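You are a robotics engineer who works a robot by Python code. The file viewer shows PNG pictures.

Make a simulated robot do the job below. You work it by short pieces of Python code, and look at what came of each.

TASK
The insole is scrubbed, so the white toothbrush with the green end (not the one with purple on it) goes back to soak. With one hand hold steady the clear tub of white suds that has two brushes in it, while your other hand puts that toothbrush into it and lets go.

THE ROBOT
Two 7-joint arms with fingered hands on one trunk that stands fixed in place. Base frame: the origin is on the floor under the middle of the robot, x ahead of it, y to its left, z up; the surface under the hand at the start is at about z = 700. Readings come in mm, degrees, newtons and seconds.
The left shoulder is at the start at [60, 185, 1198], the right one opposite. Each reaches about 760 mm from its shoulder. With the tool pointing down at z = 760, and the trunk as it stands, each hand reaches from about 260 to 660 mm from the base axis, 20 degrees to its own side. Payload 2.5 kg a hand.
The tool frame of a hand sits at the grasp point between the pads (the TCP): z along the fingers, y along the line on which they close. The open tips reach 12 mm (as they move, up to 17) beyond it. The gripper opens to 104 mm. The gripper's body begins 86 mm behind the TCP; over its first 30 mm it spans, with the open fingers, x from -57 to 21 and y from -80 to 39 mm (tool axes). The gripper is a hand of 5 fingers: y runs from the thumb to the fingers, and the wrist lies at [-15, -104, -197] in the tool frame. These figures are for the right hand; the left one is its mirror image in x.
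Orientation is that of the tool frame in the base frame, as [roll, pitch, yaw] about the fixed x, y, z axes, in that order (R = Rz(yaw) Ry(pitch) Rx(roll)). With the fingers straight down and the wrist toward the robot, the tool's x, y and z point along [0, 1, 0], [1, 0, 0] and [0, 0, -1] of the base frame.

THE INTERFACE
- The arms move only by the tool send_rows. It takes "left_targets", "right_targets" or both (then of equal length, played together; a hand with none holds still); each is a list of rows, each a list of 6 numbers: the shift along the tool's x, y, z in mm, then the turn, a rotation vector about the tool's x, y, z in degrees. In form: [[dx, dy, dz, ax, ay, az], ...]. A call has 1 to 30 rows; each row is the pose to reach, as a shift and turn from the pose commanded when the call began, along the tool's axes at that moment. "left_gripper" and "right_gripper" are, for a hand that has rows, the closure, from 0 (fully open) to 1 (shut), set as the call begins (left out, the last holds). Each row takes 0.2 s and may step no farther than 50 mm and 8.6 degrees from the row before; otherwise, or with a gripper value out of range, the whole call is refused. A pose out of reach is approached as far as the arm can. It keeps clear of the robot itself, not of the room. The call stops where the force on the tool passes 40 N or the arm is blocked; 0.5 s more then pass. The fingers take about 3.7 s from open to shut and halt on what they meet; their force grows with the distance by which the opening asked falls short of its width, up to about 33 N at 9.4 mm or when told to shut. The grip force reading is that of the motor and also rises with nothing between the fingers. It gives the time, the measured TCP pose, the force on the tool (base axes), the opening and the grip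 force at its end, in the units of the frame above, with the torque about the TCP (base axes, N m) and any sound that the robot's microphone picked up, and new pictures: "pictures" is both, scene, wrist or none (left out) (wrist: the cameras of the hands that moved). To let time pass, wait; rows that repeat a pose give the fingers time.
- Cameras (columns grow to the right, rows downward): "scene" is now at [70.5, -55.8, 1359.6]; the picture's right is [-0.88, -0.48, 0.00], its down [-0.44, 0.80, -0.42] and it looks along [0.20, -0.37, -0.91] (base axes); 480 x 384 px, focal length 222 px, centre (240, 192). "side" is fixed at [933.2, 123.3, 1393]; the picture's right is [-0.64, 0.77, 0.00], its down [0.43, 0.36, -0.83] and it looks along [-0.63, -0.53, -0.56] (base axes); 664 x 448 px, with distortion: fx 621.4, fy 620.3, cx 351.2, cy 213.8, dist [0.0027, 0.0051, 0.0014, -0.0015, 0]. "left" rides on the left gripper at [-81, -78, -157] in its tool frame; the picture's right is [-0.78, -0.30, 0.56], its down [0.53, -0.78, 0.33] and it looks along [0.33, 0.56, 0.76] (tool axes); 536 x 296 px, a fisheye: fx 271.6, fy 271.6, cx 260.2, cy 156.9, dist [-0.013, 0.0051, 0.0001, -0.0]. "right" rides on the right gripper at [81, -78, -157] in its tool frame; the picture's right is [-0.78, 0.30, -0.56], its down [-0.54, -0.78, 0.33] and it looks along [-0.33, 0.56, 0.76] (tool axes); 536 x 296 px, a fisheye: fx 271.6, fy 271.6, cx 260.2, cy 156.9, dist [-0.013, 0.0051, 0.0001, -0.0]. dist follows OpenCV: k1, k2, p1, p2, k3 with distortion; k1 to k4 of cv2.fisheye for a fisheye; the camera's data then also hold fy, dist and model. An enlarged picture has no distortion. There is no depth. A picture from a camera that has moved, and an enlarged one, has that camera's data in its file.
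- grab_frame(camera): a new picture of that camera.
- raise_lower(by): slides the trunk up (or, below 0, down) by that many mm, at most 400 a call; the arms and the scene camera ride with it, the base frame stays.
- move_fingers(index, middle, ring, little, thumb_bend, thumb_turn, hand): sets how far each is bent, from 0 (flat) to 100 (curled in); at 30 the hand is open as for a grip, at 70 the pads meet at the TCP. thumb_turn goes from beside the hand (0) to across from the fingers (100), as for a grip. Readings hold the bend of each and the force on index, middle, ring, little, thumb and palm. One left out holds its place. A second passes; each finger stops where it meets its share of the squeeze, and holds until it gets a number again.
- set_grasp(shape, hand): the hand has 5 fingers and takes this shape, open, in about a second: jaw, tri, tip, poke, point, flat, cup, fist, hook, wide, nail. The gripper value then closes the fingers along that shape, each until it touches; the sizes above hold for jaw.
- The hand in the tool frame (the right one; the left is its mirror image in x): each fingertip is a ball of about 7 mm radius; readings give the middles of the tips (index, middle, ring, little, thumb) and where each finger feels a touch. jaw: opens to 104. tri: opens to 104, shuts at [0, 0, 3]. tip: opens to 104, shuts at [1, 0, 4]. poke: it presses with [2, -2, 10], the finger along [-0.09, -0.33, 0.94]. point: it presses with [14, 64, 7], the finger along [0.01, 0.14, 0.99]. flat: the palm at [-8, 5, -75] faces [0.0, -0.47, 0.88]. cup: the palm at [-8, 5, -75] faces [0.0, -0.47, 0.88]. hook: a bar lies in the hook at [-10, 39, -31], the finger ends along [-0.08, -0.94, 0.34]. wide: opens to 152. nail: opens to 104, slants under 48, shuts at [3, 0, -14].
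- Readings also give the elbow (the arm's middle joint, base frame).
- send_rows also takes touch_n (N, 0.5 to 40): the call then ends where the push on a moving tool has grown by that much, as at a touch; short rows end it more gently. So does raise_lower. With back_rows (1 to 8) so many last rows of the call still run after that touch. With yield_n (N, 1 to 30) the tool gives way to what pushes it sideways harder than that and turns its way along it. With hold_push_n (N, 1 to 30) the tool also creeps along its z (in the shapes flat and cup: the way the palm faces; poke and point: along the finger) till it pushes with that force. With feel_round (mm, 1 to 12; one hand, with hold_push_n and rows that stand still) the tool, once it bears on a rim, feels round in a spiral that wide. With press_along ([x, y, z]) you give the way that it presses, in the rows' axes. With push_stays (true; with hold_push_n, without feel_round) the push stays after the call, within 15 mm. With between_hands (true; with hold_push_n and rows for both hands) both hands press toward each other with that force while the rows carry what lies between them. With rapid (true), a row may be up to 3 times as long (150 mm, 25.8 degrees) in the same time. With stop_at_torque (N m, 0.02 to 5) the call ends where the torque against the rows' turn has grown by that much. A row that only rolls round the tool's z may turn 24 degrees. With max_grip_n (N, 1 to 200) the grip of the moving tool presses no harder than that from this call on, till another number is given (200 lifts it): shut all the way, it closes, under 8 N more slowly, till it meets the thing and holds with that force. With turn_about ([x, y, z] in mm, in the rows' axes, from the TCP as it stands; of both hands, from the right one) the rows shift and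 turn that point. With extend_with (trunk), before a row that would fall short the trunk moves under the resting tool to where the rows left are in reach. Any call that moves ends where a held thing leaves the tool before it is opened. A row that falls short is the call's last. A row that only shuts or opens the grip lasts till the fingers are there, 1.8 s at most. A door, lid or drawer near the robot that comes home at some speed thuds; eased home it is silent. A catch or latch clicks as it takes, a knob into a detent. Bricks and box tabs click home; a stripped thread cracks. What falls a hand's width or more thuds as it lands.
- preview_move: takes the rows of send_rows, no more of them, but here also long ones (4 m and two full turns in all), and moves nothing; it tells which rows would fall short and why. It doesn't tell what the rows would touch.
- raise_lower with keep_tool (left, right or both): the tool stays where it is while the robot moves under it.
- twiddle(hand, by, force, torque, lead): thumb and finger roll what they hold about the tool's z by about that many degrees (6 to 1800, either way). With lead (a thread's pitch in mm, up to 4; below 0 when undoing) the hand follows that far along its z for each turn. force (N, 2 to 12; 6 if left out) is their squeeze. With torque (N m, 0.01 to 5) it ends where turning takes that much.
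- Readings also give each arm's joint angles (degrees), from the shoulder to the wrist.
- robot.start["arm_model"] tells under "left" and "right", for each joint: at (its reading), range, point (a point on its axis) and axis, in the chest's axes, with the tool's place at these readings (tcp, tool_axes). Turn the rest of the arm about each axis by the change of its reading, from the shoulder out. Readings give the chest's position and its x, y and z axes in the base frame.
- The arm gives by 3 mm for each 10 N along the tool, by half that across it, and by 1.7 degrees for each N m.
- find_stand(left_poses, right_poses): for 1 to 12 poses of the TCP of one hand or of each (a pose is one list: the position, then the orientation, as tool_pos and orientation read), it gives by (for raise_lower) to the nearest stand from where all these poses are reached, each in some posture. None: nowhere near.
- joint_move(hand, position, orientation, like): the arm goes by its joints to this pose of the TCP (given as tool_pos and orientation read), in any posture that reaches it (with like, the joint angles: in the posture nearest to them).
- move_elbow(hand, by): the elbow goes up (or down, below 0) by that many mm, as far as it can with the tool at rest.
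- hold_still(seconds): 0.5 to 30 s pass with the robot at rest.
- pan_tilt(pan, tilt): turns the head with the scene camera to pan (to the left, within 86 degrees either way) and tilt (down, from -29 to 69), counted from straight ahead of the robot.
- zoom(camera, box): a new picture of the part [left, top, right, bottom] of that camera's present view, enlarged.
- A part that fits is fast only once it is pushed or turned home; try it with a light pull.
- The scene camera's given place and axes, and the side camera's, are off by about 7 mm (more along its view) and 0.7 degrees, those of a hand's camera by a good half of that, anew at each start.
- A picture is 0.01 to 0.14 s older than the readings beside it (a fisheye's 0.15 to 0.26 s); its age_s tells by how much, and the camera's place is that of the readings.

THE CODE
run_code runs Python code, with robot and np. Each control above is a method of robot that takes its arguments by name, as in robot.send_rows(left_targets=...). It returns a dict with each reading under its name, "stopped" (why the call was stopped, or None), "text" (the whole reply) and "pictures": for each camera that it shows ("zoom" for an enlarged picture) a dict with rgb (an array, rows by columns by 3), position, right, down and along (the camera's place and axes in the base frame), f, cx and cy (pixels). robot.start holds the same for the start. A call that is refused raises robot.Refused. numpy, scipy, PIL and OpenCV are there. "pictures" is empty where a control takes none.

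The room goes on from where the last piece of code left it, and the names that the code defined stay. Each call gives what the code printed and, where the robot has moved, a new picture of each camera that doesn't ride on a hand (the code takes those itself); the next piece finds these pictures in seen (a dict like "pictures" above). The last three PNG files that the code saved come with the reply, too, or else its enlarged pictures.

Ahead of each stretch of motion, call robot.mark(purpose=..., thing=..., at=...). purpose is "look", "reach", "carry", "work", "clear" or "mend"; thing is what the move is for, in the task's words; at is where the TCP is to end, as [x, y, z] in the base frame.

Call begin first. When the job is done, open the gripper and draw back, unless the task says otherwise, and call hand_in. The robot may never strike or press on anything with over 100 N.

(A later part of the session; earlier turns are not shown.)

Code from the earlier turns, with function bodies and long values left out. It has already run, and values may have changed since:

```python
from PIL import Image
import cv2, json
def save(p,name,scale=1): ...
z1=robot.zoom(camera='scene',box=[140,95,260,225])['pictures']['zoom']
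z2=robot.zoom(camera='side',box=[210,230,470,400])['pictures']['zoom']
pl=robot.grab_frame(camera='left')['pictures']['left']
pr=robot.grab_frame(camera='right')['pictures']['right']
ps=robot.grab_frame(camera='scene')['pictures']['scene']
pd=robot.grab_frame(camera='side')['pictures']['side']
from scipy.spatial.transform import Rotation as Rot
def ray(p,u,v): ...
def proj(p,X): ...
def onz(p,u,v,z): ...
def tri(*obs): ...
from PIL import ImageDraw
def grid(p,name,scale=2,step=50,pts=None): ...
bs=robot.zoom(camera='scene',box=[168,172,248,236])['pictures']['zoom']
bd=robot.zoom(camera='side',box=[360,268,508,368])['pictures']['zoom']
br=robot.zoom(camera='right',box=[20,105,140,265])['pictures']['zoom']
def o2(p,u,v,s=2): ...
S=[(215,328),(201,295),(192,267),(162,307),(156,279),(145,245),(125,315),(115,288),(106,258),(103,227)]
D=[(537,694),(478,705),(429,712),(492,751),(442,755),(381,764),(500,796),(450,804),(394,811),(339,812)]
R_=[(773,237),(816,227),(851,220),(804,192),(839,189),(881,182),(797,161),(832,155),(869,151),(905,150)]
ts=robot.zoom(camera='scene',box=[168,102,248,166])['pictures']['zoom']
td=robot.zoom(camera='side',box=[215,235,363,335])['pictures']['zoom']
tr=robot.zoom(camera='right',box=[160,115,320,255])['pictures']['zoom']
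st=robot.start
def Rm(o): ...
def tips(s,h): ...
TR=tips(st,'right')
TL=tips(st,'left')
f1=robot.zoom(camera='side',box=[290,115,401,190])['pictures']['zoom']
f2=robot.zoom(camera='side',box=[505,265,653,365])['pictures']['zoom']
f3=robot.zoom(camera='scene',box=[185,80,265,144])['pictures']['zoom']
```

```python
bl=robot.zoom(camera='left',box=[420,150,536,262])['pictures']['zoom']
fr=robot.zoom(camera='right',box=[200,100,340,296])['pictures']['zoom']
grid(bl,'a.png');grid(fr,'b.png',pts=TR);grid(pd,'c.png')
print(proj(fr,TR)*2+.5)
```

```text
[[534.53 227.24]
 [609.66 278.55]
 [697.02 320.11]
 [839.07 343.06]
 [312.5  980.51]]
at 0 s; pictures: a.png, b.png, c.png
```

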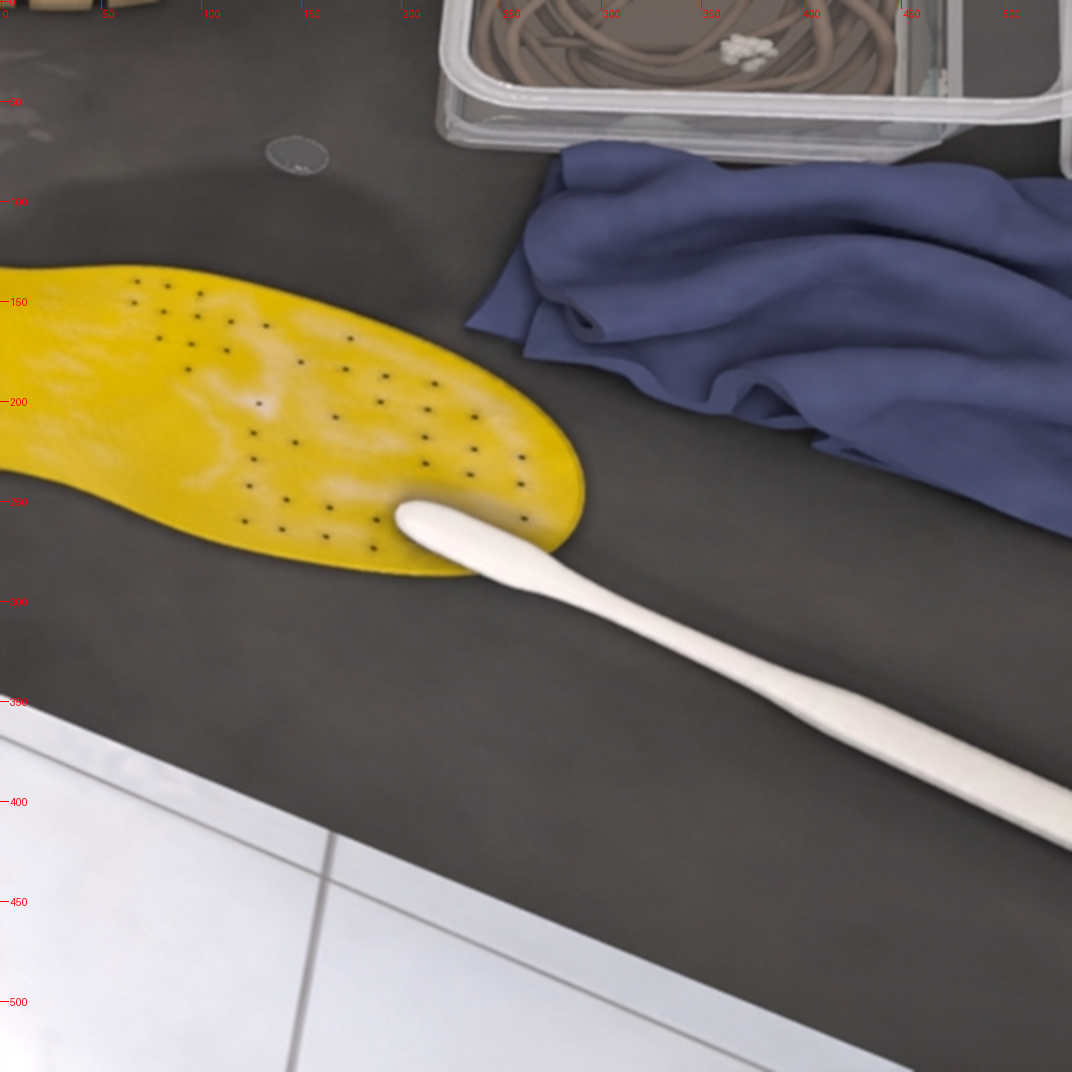

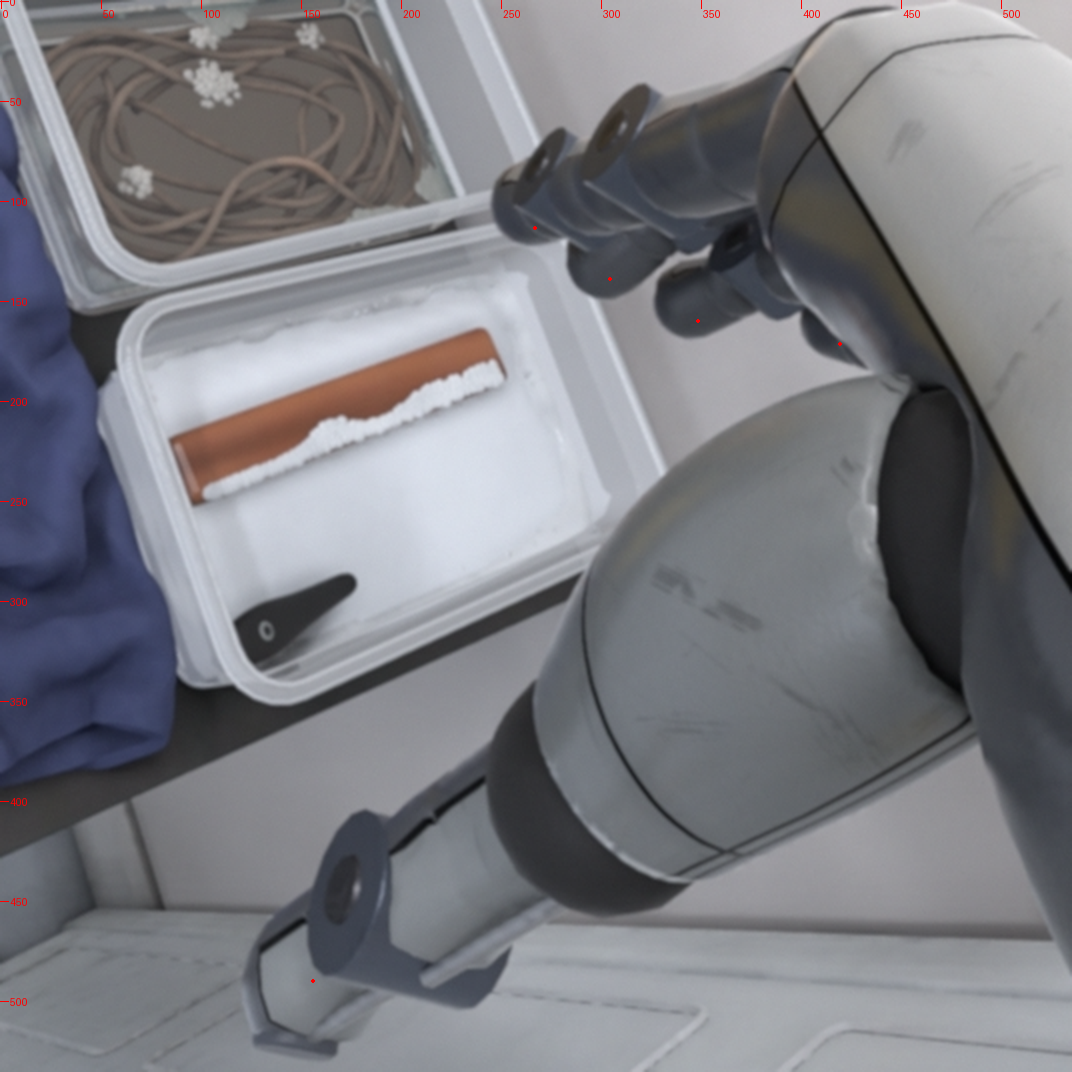

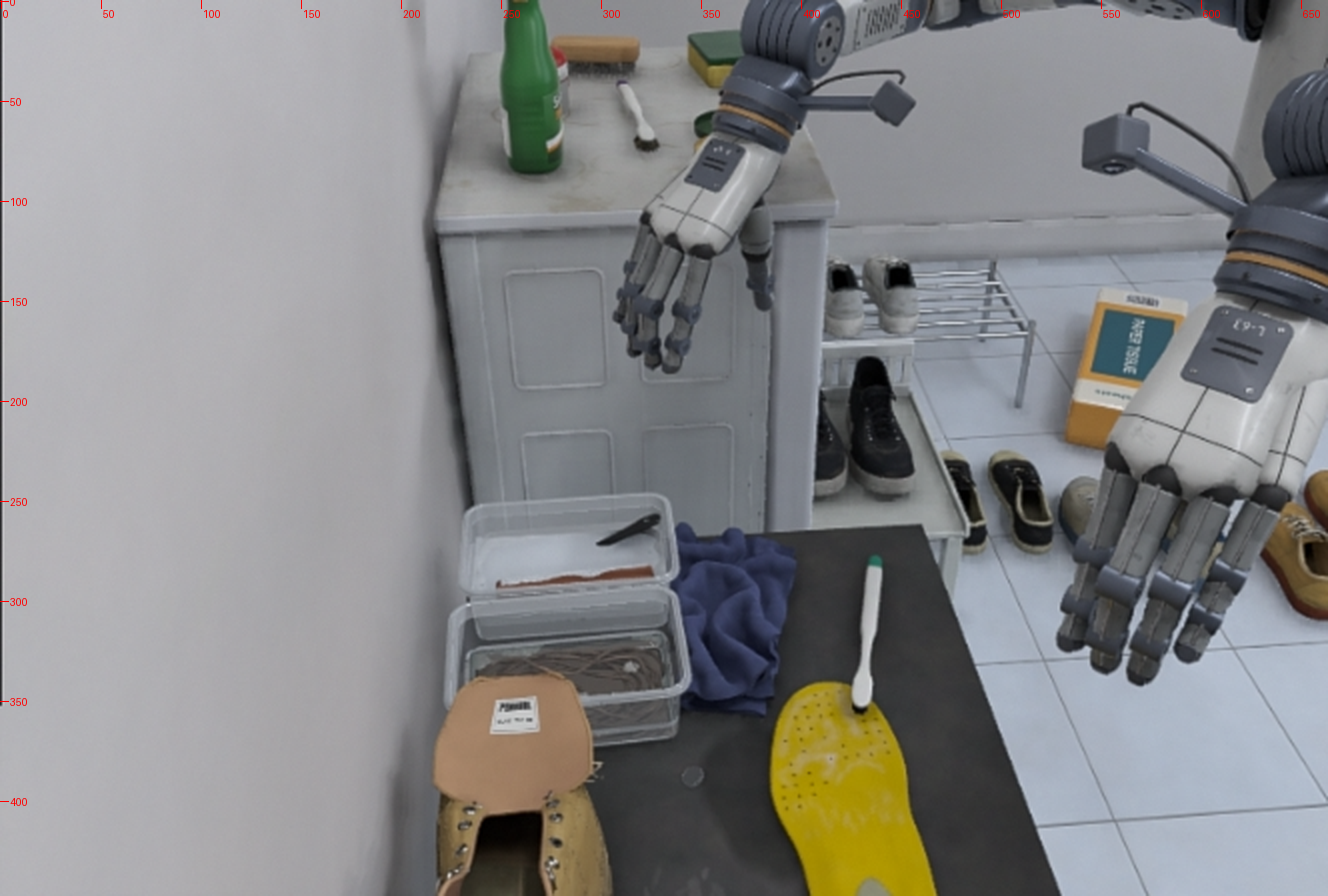

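```python
from scipy.optimize import least_squares
L_=[(524,518),(521,484),(522,457),(470,474),(474,449),(475,417),(425,463),(425,437),(428,409),(435,383)]
# tag pictures: camera name + frame in which the correction is fixed
def tag(p,cam,s=None):
    p['cam']=cam
    if cam in('left','right'): p['F']=Rm(s[cam+'_orientation'])
    else: p['F']=np.eye(3)
    return p
for p in (bs,ts,f3,ps,z1): tag(p,'scene')
for p in (bd,td,f1,f2,pd,z2): tag(p,'side')
for p in (br,tr,fr,pr): tag(p,'right',st)
for p in (bl,pl): tag(p,'left',st)
CAM=['scene','side','right','left']
def cor(p,x=None):
    x=XC if x is None else x
    c=x[6*CAM.index(p['cam']):][:6]
    q=dict(p); Rr=Rot.from_rotvec(p['F']@np.radians(c[3:])).as_matrix()
    q['position']=np.array(p['position'])+p['F']@c[:3]
    for k in('right','down','along'): q[k]=Rr@np.array(p[k])
    return q
free=[[o2(bs,*s),o2(bd,*d),o2(br,*r),o2(bl,*l)] for s,d,r,l in zip(S,D,R_,L_)]
free=[free[0],free[2],free[6],free[9]]
free+=[[o2(ts,696,519),o2(td,970,221),o2(tr,415,763)],
 [o2(bs,762,371),o2(bd,694,134),o2(br,630,795)],
 [o2(ts,191,637),o2(td,899,877),o2(tr,251,200),o2(bl,748,51)],
 [o2(bs,107,153),o2(bd,203,803),o2(br,990,157),o2(bl,466,325)],
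 [o2(bs,33,461),o2(br,624,74),o2(bl,282,529)],
 [o2(bs,115,431),o2(bd,698,820),o2(br,651,145),o2(bl,373,548)]]
known=[(o2(f1,550,803),TR[0]),(o2(f1,437,767),TR[1]),(o2(f1,1097,426),TR[4]),(o2(f2,278,480),TL[0]),(o2(f2,432,570),TL[1]),(o2(f2,594,622),TL[2]),(o2(f2,800,530),TL[3]),
(o2(f3,229,383),TR[0]),(o2(f3,270,337),TR[1]),(o2(f3,308,270),TR[2]),(o2(f3,738,575),TR[4]),
(o2(fr,530,205),TR[0]),(o2(fr,607,258),TR[1]),(o2(fr,695,298),TR[2]),(o2(fr,303,972),TR[4])]
def rr(p,u,v,X):
    o,d=ray(p,u,v); w=X-o; return w-d*(w@d)
def res(x):
    r=[]
    for i,c in enumerate(CAM):
        k=1 if i<2 else .55
        r+=list(x[6*i:6*i+3]/(5*k))+list(x[6*i+3:6*i+6]/(.5*k))
    for ob in free:
        ob=[(cor(p,x),u,v) for p,u,v in ob]; X=tri(*ob)[0]
        for o in ob: r+=list(rr(*o,X)/.5)
    for (p,u,v),X in known: r+=list(rr(cor(p,x),u,v,X)/1.2)
    return np.array(r)
sol=least_squares(res,np.zeros(24)); XC=sol.x; print(XC.reshape(4,6),sol.cost)
def T(*ob): return tri(*[(cor(p),u,v) for p,u,v in ob])
def Z(ob,z): return onz(cor(ob[0]),ob[1],ob[2],z)
for ob in free: print(T(*ob))
for (p,u,v),X in known: print(rr(cor(p),u,v,X))
print('head tip',T(o2(bs,99,368),o2(bd,629,762),o2(br,705,122),o2(bl,396,514)))
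print('green end',T(o2(bs,833,375),o2(bd,697,89),o2(br,615,881)))
print('shoulder',T(o2(bs,440,369),o2(bd,665,420),o2(br,668,445)))
print('brown far',T(o2(ts,371,285),o2(td,300,503),o2(tr,685,385)))
print('black in water',T(o2(ts,649,448),o2(td,745,330),o2(tr,527,703)))
```

```text
[[11.23 -4.08 -6.82 -0.42  0.21  0.04]
 [ 2.08  6.5   3.   -0.1  -0.19  0.09]
 [-2.29 -1.03  1.2  -0.02  0.23  0.32]
 [-2.25  1.    0.9  -0.02 -0.1  -0.25]] 13.125630518090762
(array([ 360.96, -221.43,  702.33]), [0.0, 0.1, 0.0, 0.1])
(array([ 376.2 , -233.06,  702.61]), [0.1, 0.0, 0.1, 0.1])
(array([ 383.89, -212.83,  702.51]), [0.1, 0.2, 0.2, 0.2])
(array([ 403.93, -231.34,  702.55]), [0.1, 0.0, 0.2, 0.1])
(array([ 337.6 , -438.54,  743.79]), [0.1, 0.4, 0.3])
(array([ 227.2 , -279.16,  706.88]), [0.2, 0.2, 0.3])
(array([ 453.54, -350.17,  717.32]), [0.3, 0.1, 0.2, 0.2])
(array([ 416.35, -250.16,  702.12]), [0.0, 0.1, 0.1, 0.2])
(array([ 381.11, -167.9 ,  701.92]), [0.1, 0.1, 0.1])
(array([ 367.15, -184.78,  702.35]), [0.0, 0.2, 0.0, 0.2])
[ 0.18 -0.13 -0.07]
[-0.2   0.06  0.18]
[ 0.03  0.02 -0.06]
[-0.07  0.84 -0.22]
[-0.33 -0.32  0.45]
[-0.24  0.3   0.17]
[ 0.58 -0.68 -0.5 ]
[-0.48  0.51 -0.71]
[ 0.2  -0.15  0.25]
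[ 0.29 -0.07  0.25]
[1.38 0.61 0.05]
[-0.57 -0.57 -0.23]
[-0.46 -0.3  -0.23]
[-0.66 -0.44 -0.28]
[ 1.12 -0.41  0.34]
head tip (array([ 374.55, -193.98,  715.94]), [0.5, 0.6, 0.3, 1.3])
green end (array([ 211.21, -288.06,  703.06]), [0.3, 0.5, 0.6])
shoulder (array([ 299.09, -237.83,  710.73]), [0.6, 0.1, 0.6])
brown far (array([ 469.01, -474.46,  736.14]), [3.8, 5.9, 2.3])
black in water (array([ 370.82, -466.92,  723.23]), [0.4, 0.4, 0.6])
at 0 s; pictures: none, as the robot has not moved
```

```python
E=[o2(ts,*q) for q in [(250,210),(290,153),(500,104),(575,90),(630,125),(700,310),(768,500),(740,548),(600,585),(430,626),(360,595)]]
E+=[o2(td,*q) for q in [(600,123),(300,146),(990,101),(1070,150),(1095,300),(1114,440),(1060,503),(600,543),(210,568),(127,510),(140,350),(155,205)]]
E+=[o2(tr,*q) for q in [(228,405),(265,350),(450,305),(650,262),(380,830),(440,856),(600,790),(800,697),(850,430),(900,535)]]
def sd(P,x):
    cx,cy,a,L,W,r,z=x; c,s=np.cos(np.radians(a)),np.sin(np.radians(a))
    d=P[:2]-[cx,cy]; q=np.abs([d@[c,s],d@[-s,c]])-[L/2-r,W/2-r]
    return np.linalg.norm(np.maximum(q,0))+min(max(q),0)-r
so=least_squares(lambda x:[sd(Z(e,x[6]),x) for e in E],[400,-460,-45,180,120,15,765]); TUB=so.x; print(TUB,so.fun)
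def rim(x,n=80,off=0,z=None):
    cx,cy,a,L,W,r,z0=x; z=z0 if z is None else z; c,s=np.cos(np.radians(a)),np.sin(np.radians(a)); P=[]
    for sx,sy,a0 in[(1,1,0),(-1,1,90),(-1,-1,180),(1,-1,270)]:
        for t in np.radians(np.linspace(a0,a0+90,6)):
            P.append([sx*(L/2-r)+(r+off)*np.cos(t),sy*(W/2-r)+(r+off)*np.sin(t)])
    P=np.array(P);Q=[]
    for i in range(len(P)):
        A,B=P[i],P[(i+1)%len(P)];k=max(1,int(np.linalg.norm(B-A)/6))
        Q+=[A+(B-A)*j/k for j in range(k)]
    Q=np.array(Q); return np.stack([cx+c*Q[:,0]-s*Q[:,1],cy+s*Q[:,0]+c*Q[:,1],np.full(len(Q),z)],1)
def ortho(p,z,x0=100,x1=750,y0=-650,y1=50,s=1.5):
    xs=np.arange(x1,x0,-1/s);ys=np.arange(y1,y0,-1/s)
    X,Y=np.meshgrid(xs,ys,indexing='ij')
    uv=proj(cor(p),np.stack([X.ravel(),Y.ravel(),np.full(X.size,z)],1)).reshape(*X.shape,2).astype(np.float32)
    im=Image.fromarray(cv2.remap(p['rgb'],uv[...,0],uv[...,1],cv2.INTER_CUBIC)); d=ImageDraw.Draw(im)
    for x in range(int(np.ceil(x0/50))*50,x1,50):
        d.text((0,(x1-x)*s),str(x),fill=(255,0,0))
        for y in range(int(np.ceil(y0/50))*50,y1,50):
            u,v=(y1-y)*s,(x1-x)*s; d.ellipse([u-1,v-1,u+1,v+1],fill=(255,0,0))
    for y in range(int(np.ceil(y0/50))*50,y1,50): d.text(((y1-y)*s,0),str(y),fill=(255,0,0))
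    return im
zs=tag(robot.zoom(camera='scene',box=[60,80,280,256])['pictures']['zoom'],'scene')
ortho(zs,699).save('a.png'); ortho(pr,TUB[6]).save('b.png')
grid(cor(td),'c.png',pts=rim(TUB))
```

```text
[ 411.09 -456.47  -43.71  173.08  117.2    20.    755.79] [-0.97  1.39  1.48  1.16 -1.73 -1.44 -0.62  1.33  0.84  0.32 -0.59  1.41  0.59  0.59 -0.97 -0.51 -0.3   1.08  0.79  0.26 -0.29 -0.51 -0.3  -0.03
 -0.22 -0.07 -0.37 -0.78 -0.24  0.48  0.79 -2.6   0.02]
at 0 s; pictures: a.png, b.png, c.png
```

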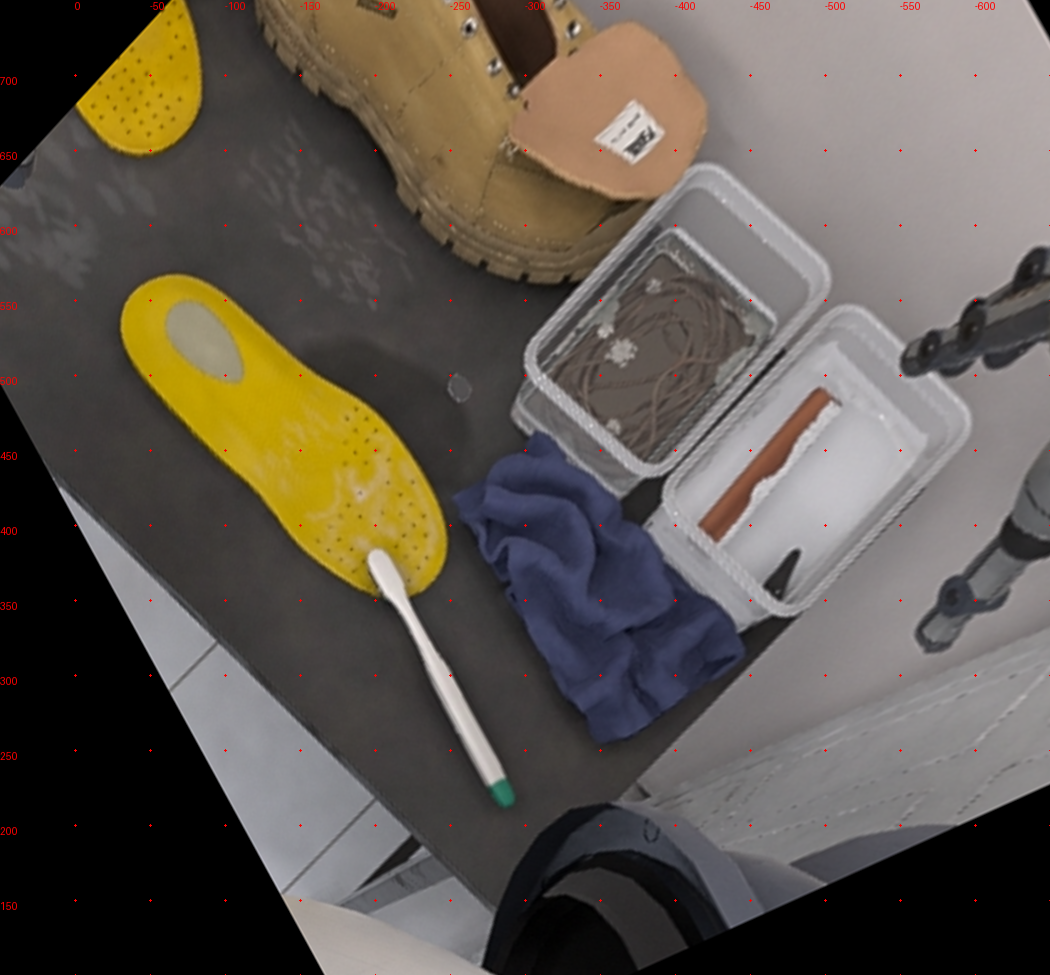

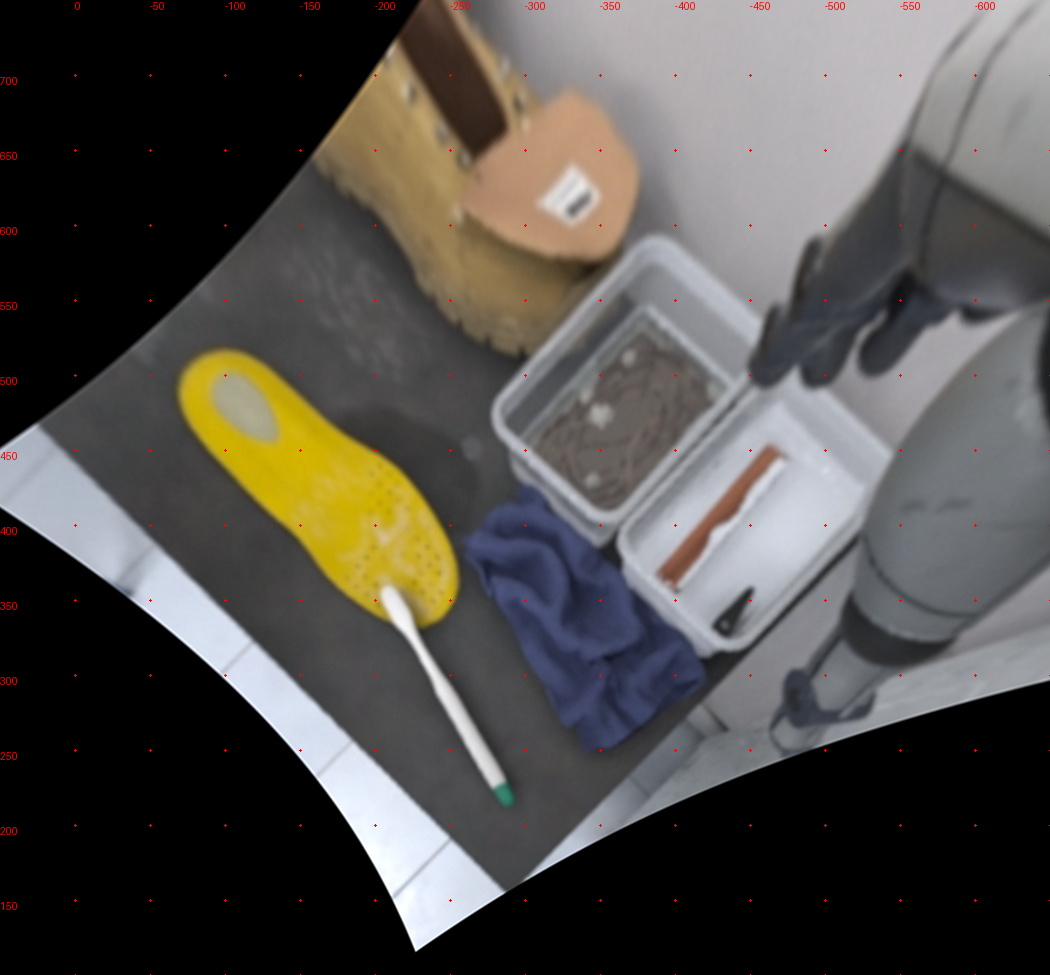

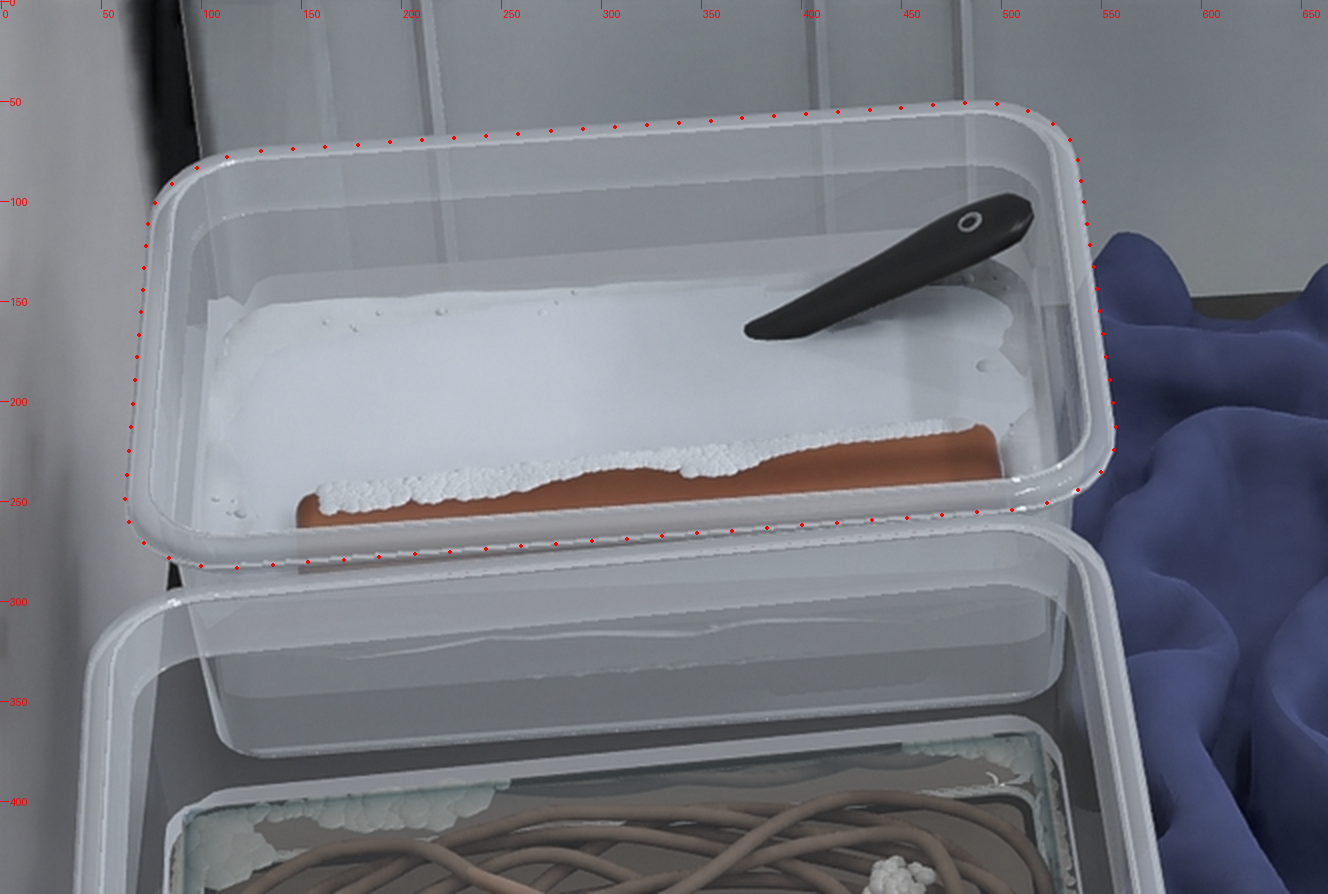

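```python
a=np.radians(TUB[2]); U=np.array([np.cos(a),np.sin(a),0]); V=np.array([-np.sin(a),np.cos(a),0]); C0=np.array([TUB[0],TUB[1],0]); EZ=np.array([0,0,1.])
def uv(P): P=np.array(P)-C0; return np.stack([P@U,P@V,P@EZ],-1)
def W(u,v,z): return C0+u*U+v*V+z*EZ
print('table far corner',uv(Z(o2(ts,672,212),699)),uv(Z(o2(ts,265,302),699)))
print('black',uv([337.6,-438.5,743.8]),uv([370.8,-466.9,723.2]))
for z in (725,730,735):
    print(z,'brown',[uv(Z(o2(ts,*q),z))[:2] for q in[(371,283),(436,266)]],[uv(Z(o2(tr,*q),z))[:2] for q in[(688,383),(716,447),(293,522),(326,606)]],[uv(Z(o2(td,*q),z))[:2] for q in[(303,496),(988,425)]])
w1=tag(robot.zoom(camera='right',box=[30,200,290,296])['pictures']['zoom'],'right',st)
w2=tag(robot.zoom(camera='side',box=[150,0,570,285])['pictures']['zoom'],'side')
w3=tag(robot.zoom(camera='scene',box=[200,0,480,224])['pictures']['zoom'],'scene')
grid(w1,'a.png');grid(w2,'b.png');grid(w3,'c.png')
```

```text
table far corner [ 84.57 -70.75 699.  ] [ 87.14  60.57 699.  ]
black [-65.54 -37.79 743.8 ] [-21.92 -35.38 723.2 ]
725 brown [array([61.01, 28.53]), array([61.6,  8.3])] [array([61.8 , 29.25]), array([62.8 ,  9.59]), array([-64.74,  23.42]), array([-63.92,   2.35])] [array([59.68,  5.58]), array([-65.95,  -0.26])]
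730 brown [array([56.44, 28.78]), array([57.03,  8.7 ])] [array([57.7, 28.5]), array([58.68,  9.11]), array([-67.09,  22.75]), array([-66.28,   1.97])] [array([59.04, 11.39]), array([-65.65,   5.6 ])]
735 brown [array([51.88, 29.02]), array([52.46,  9.11])] [array([53.61, 27.75]), array([54.57,  8.64]), array([-69.44,  22.08]), array([-68.64,   1.6 ])] [array([58.4 , 17.21]), array([-65.36,  11.46])]
at 0 s; pictures: a.png, b.png, c.png
```

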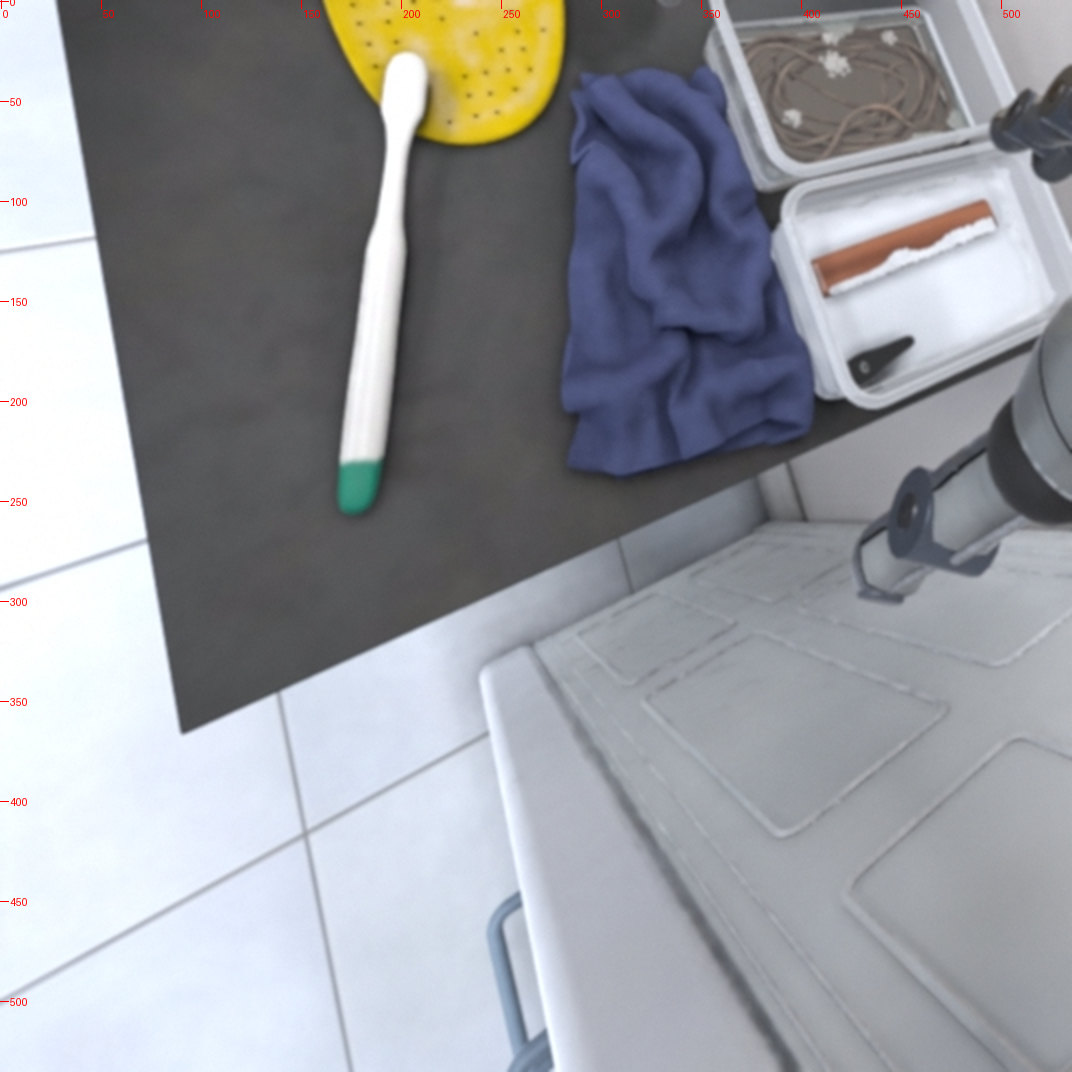

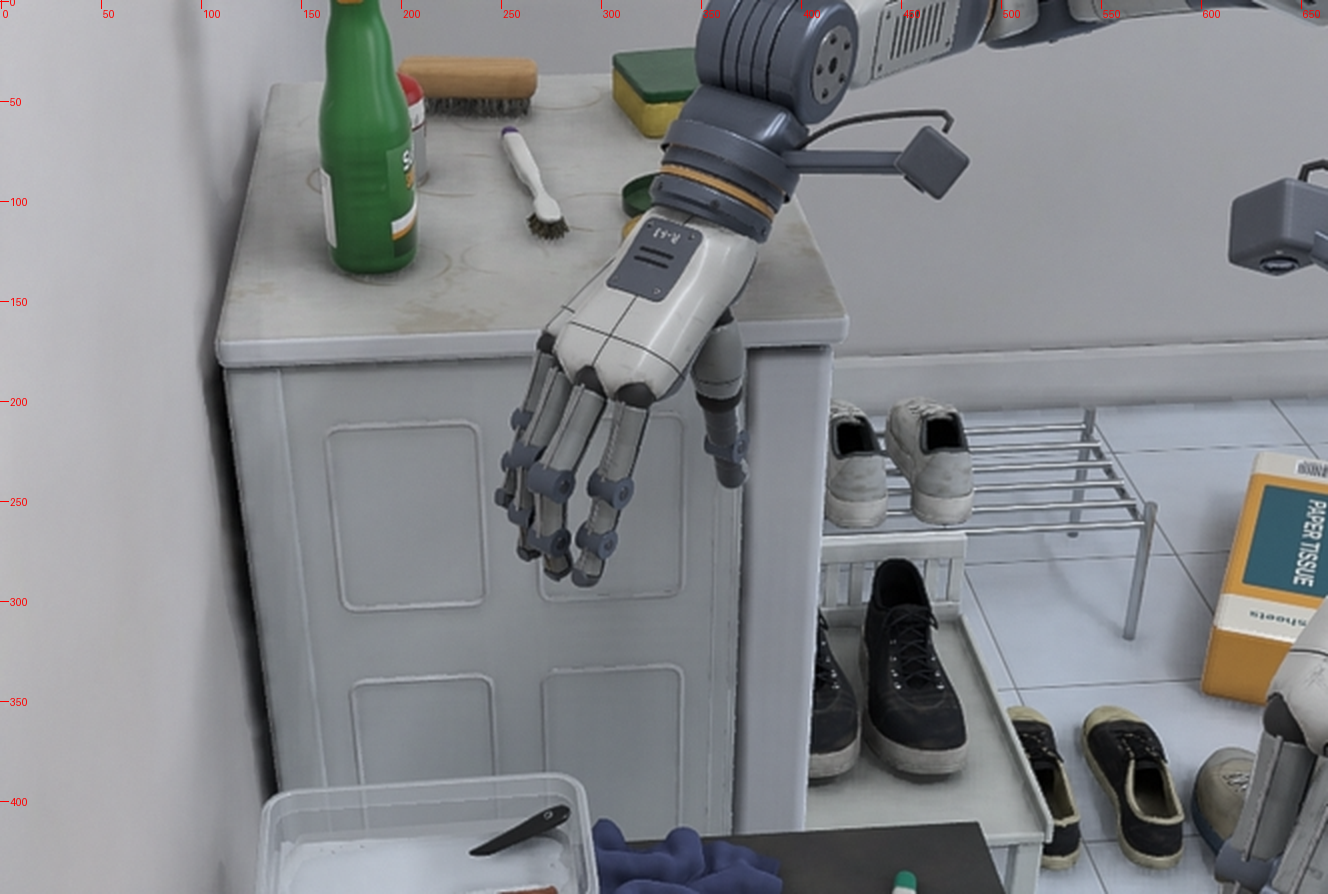

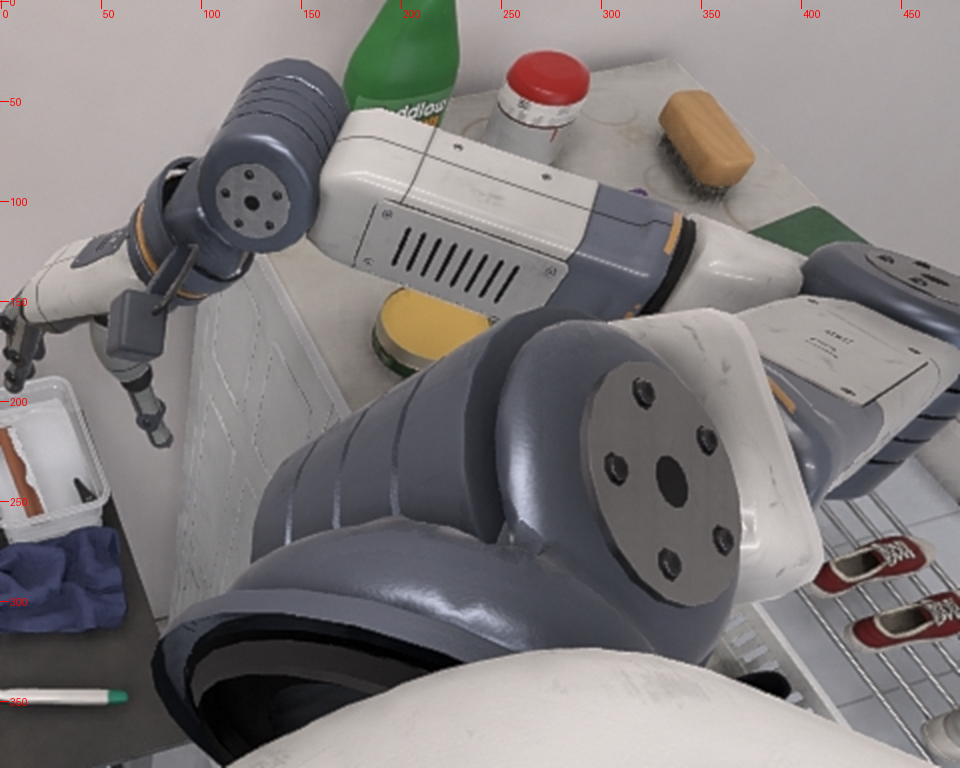

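```python
def sh(n,r): print(n,r[0],uv(r[0]),r[1])
sh('table corner',T(o2(w1,182,734),o2(w2,978,822)))
sh('cab far back corner',T(o2(w2,272,85),o2(w3,675,58)))
zc=T(o2(w2,272,85),o2(w3,675,58))[0][2]
for q in[(218,340),(847,315),(372,262),(645,205),(640,120)]:
    P=Z(o2(w2,*q),zc);print(q,P,uv(P))
for q in[(255,255),(350,410),(435,335)]:
    P=Z(o2(w3,*q),zc);print(q,P,uv(P))
for q in[(757,482),(772,518),(483,675)]:
    P=Z(o2(w1,*q),0);print('floor',q,P,uv(P))
for q in[(790,464),(806,518)]:
  for z in(70,100):
    P=Z(o2(w1,*q),z);print('skirt',q,P,uv(P))
print('shoulders',uv([60,185,1198]),uv([60,-185,1198]),uv(st['right_elbow']),uv(st['right_tool_pos']),uv(st['left_tool_pos']))
# handle cross-section views
h1=tag(robot.zoom(camera='left',box=[486,225,536,275])['pictures']['zoom'],'left',st)
h2=tag(robot.zoom(camera='right',box=[40,150,115,260])['pictures']['zoom'],'right',st)
h3=tag(robot.zoom(camera='scene',box=[190,183,240,223])['pictures']['zoom'],'scene')
grid(h1,'a.png');grid(h2,'b.png');grid(h3,'c.png')
```

```text
table corner [ 140.21 -285.21  695.95] [-314.15  -63.39  695.95] [0.4, 0.4]
cab far back corner [  28.14 -983.67  956.9 ] [  87.51 -645.69  956.9 ] [1.9, 1.9]
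(218, 340) [ 343.09 -665.01  956.9 ] [  94.96 -197.73  956.9 ]
(847, 315) [ 100.2  -423.48  956.9 ] [-247.51 -190.98  956.9 ]
(372, 262) [ 215.07 -680.27  956.9 ] [  12.96 -297.22  956.9 ]
(645, 205) [  43.13 -616.15  956.9 ] [-155.63 -369.69  956.9 ]
(640, 120) [ -78.78 -722.53  956.9 ] [-170.24 -530.83  956.9 ]
(255, 255) [ 251.81 -562.73  956.9 ] [ -41.7  -186.87  956.9 ]
(350, 410) [ 130.6  -454.61  956.9 ] [-204.03 -192.48  956.9 ]
(435, 335) [ 103.52 -549.52  956.9 ] [-158.02 -279.8   956.9 ]
floor (757, 482) [ 373.1  -631.15    0.  ] [  93.25 -152.51    0.  ]
floor (772, 518) [ 339.95 -671.78    0.  ] [  97.37 -204.79    0.  ]
floor (483, 675) [  92.07 -442.22    0.  ] [-240.44 -210.15    0.  ]
skirt (790, 464) [ 399.36 -641.59   70.  ] [ 119.45 -141.91   70.  ]
skirt (790, 464) [ 394.18 -631.87  100.  ] [ 108.99 -138.47  100.  ]
skirt (806, 518) [ 348.14 -691.59   70.  ] [ 116.98 -213.45   70.  ]
skirt (806, 518) [ 344.48 -680.4   100.  ] [ 106.59 -207.89  100.  ]
shoulders [-697.05  221.06 1198.  ] [-441.37  -46.38 1198.  ] [-372.89 -293.99 1113.6 ] [-123.11  -28.22  930.8 ] [-284.41  353.66  999.4 ]
at 0 s; pictures: a.png, b.png, c.png
```

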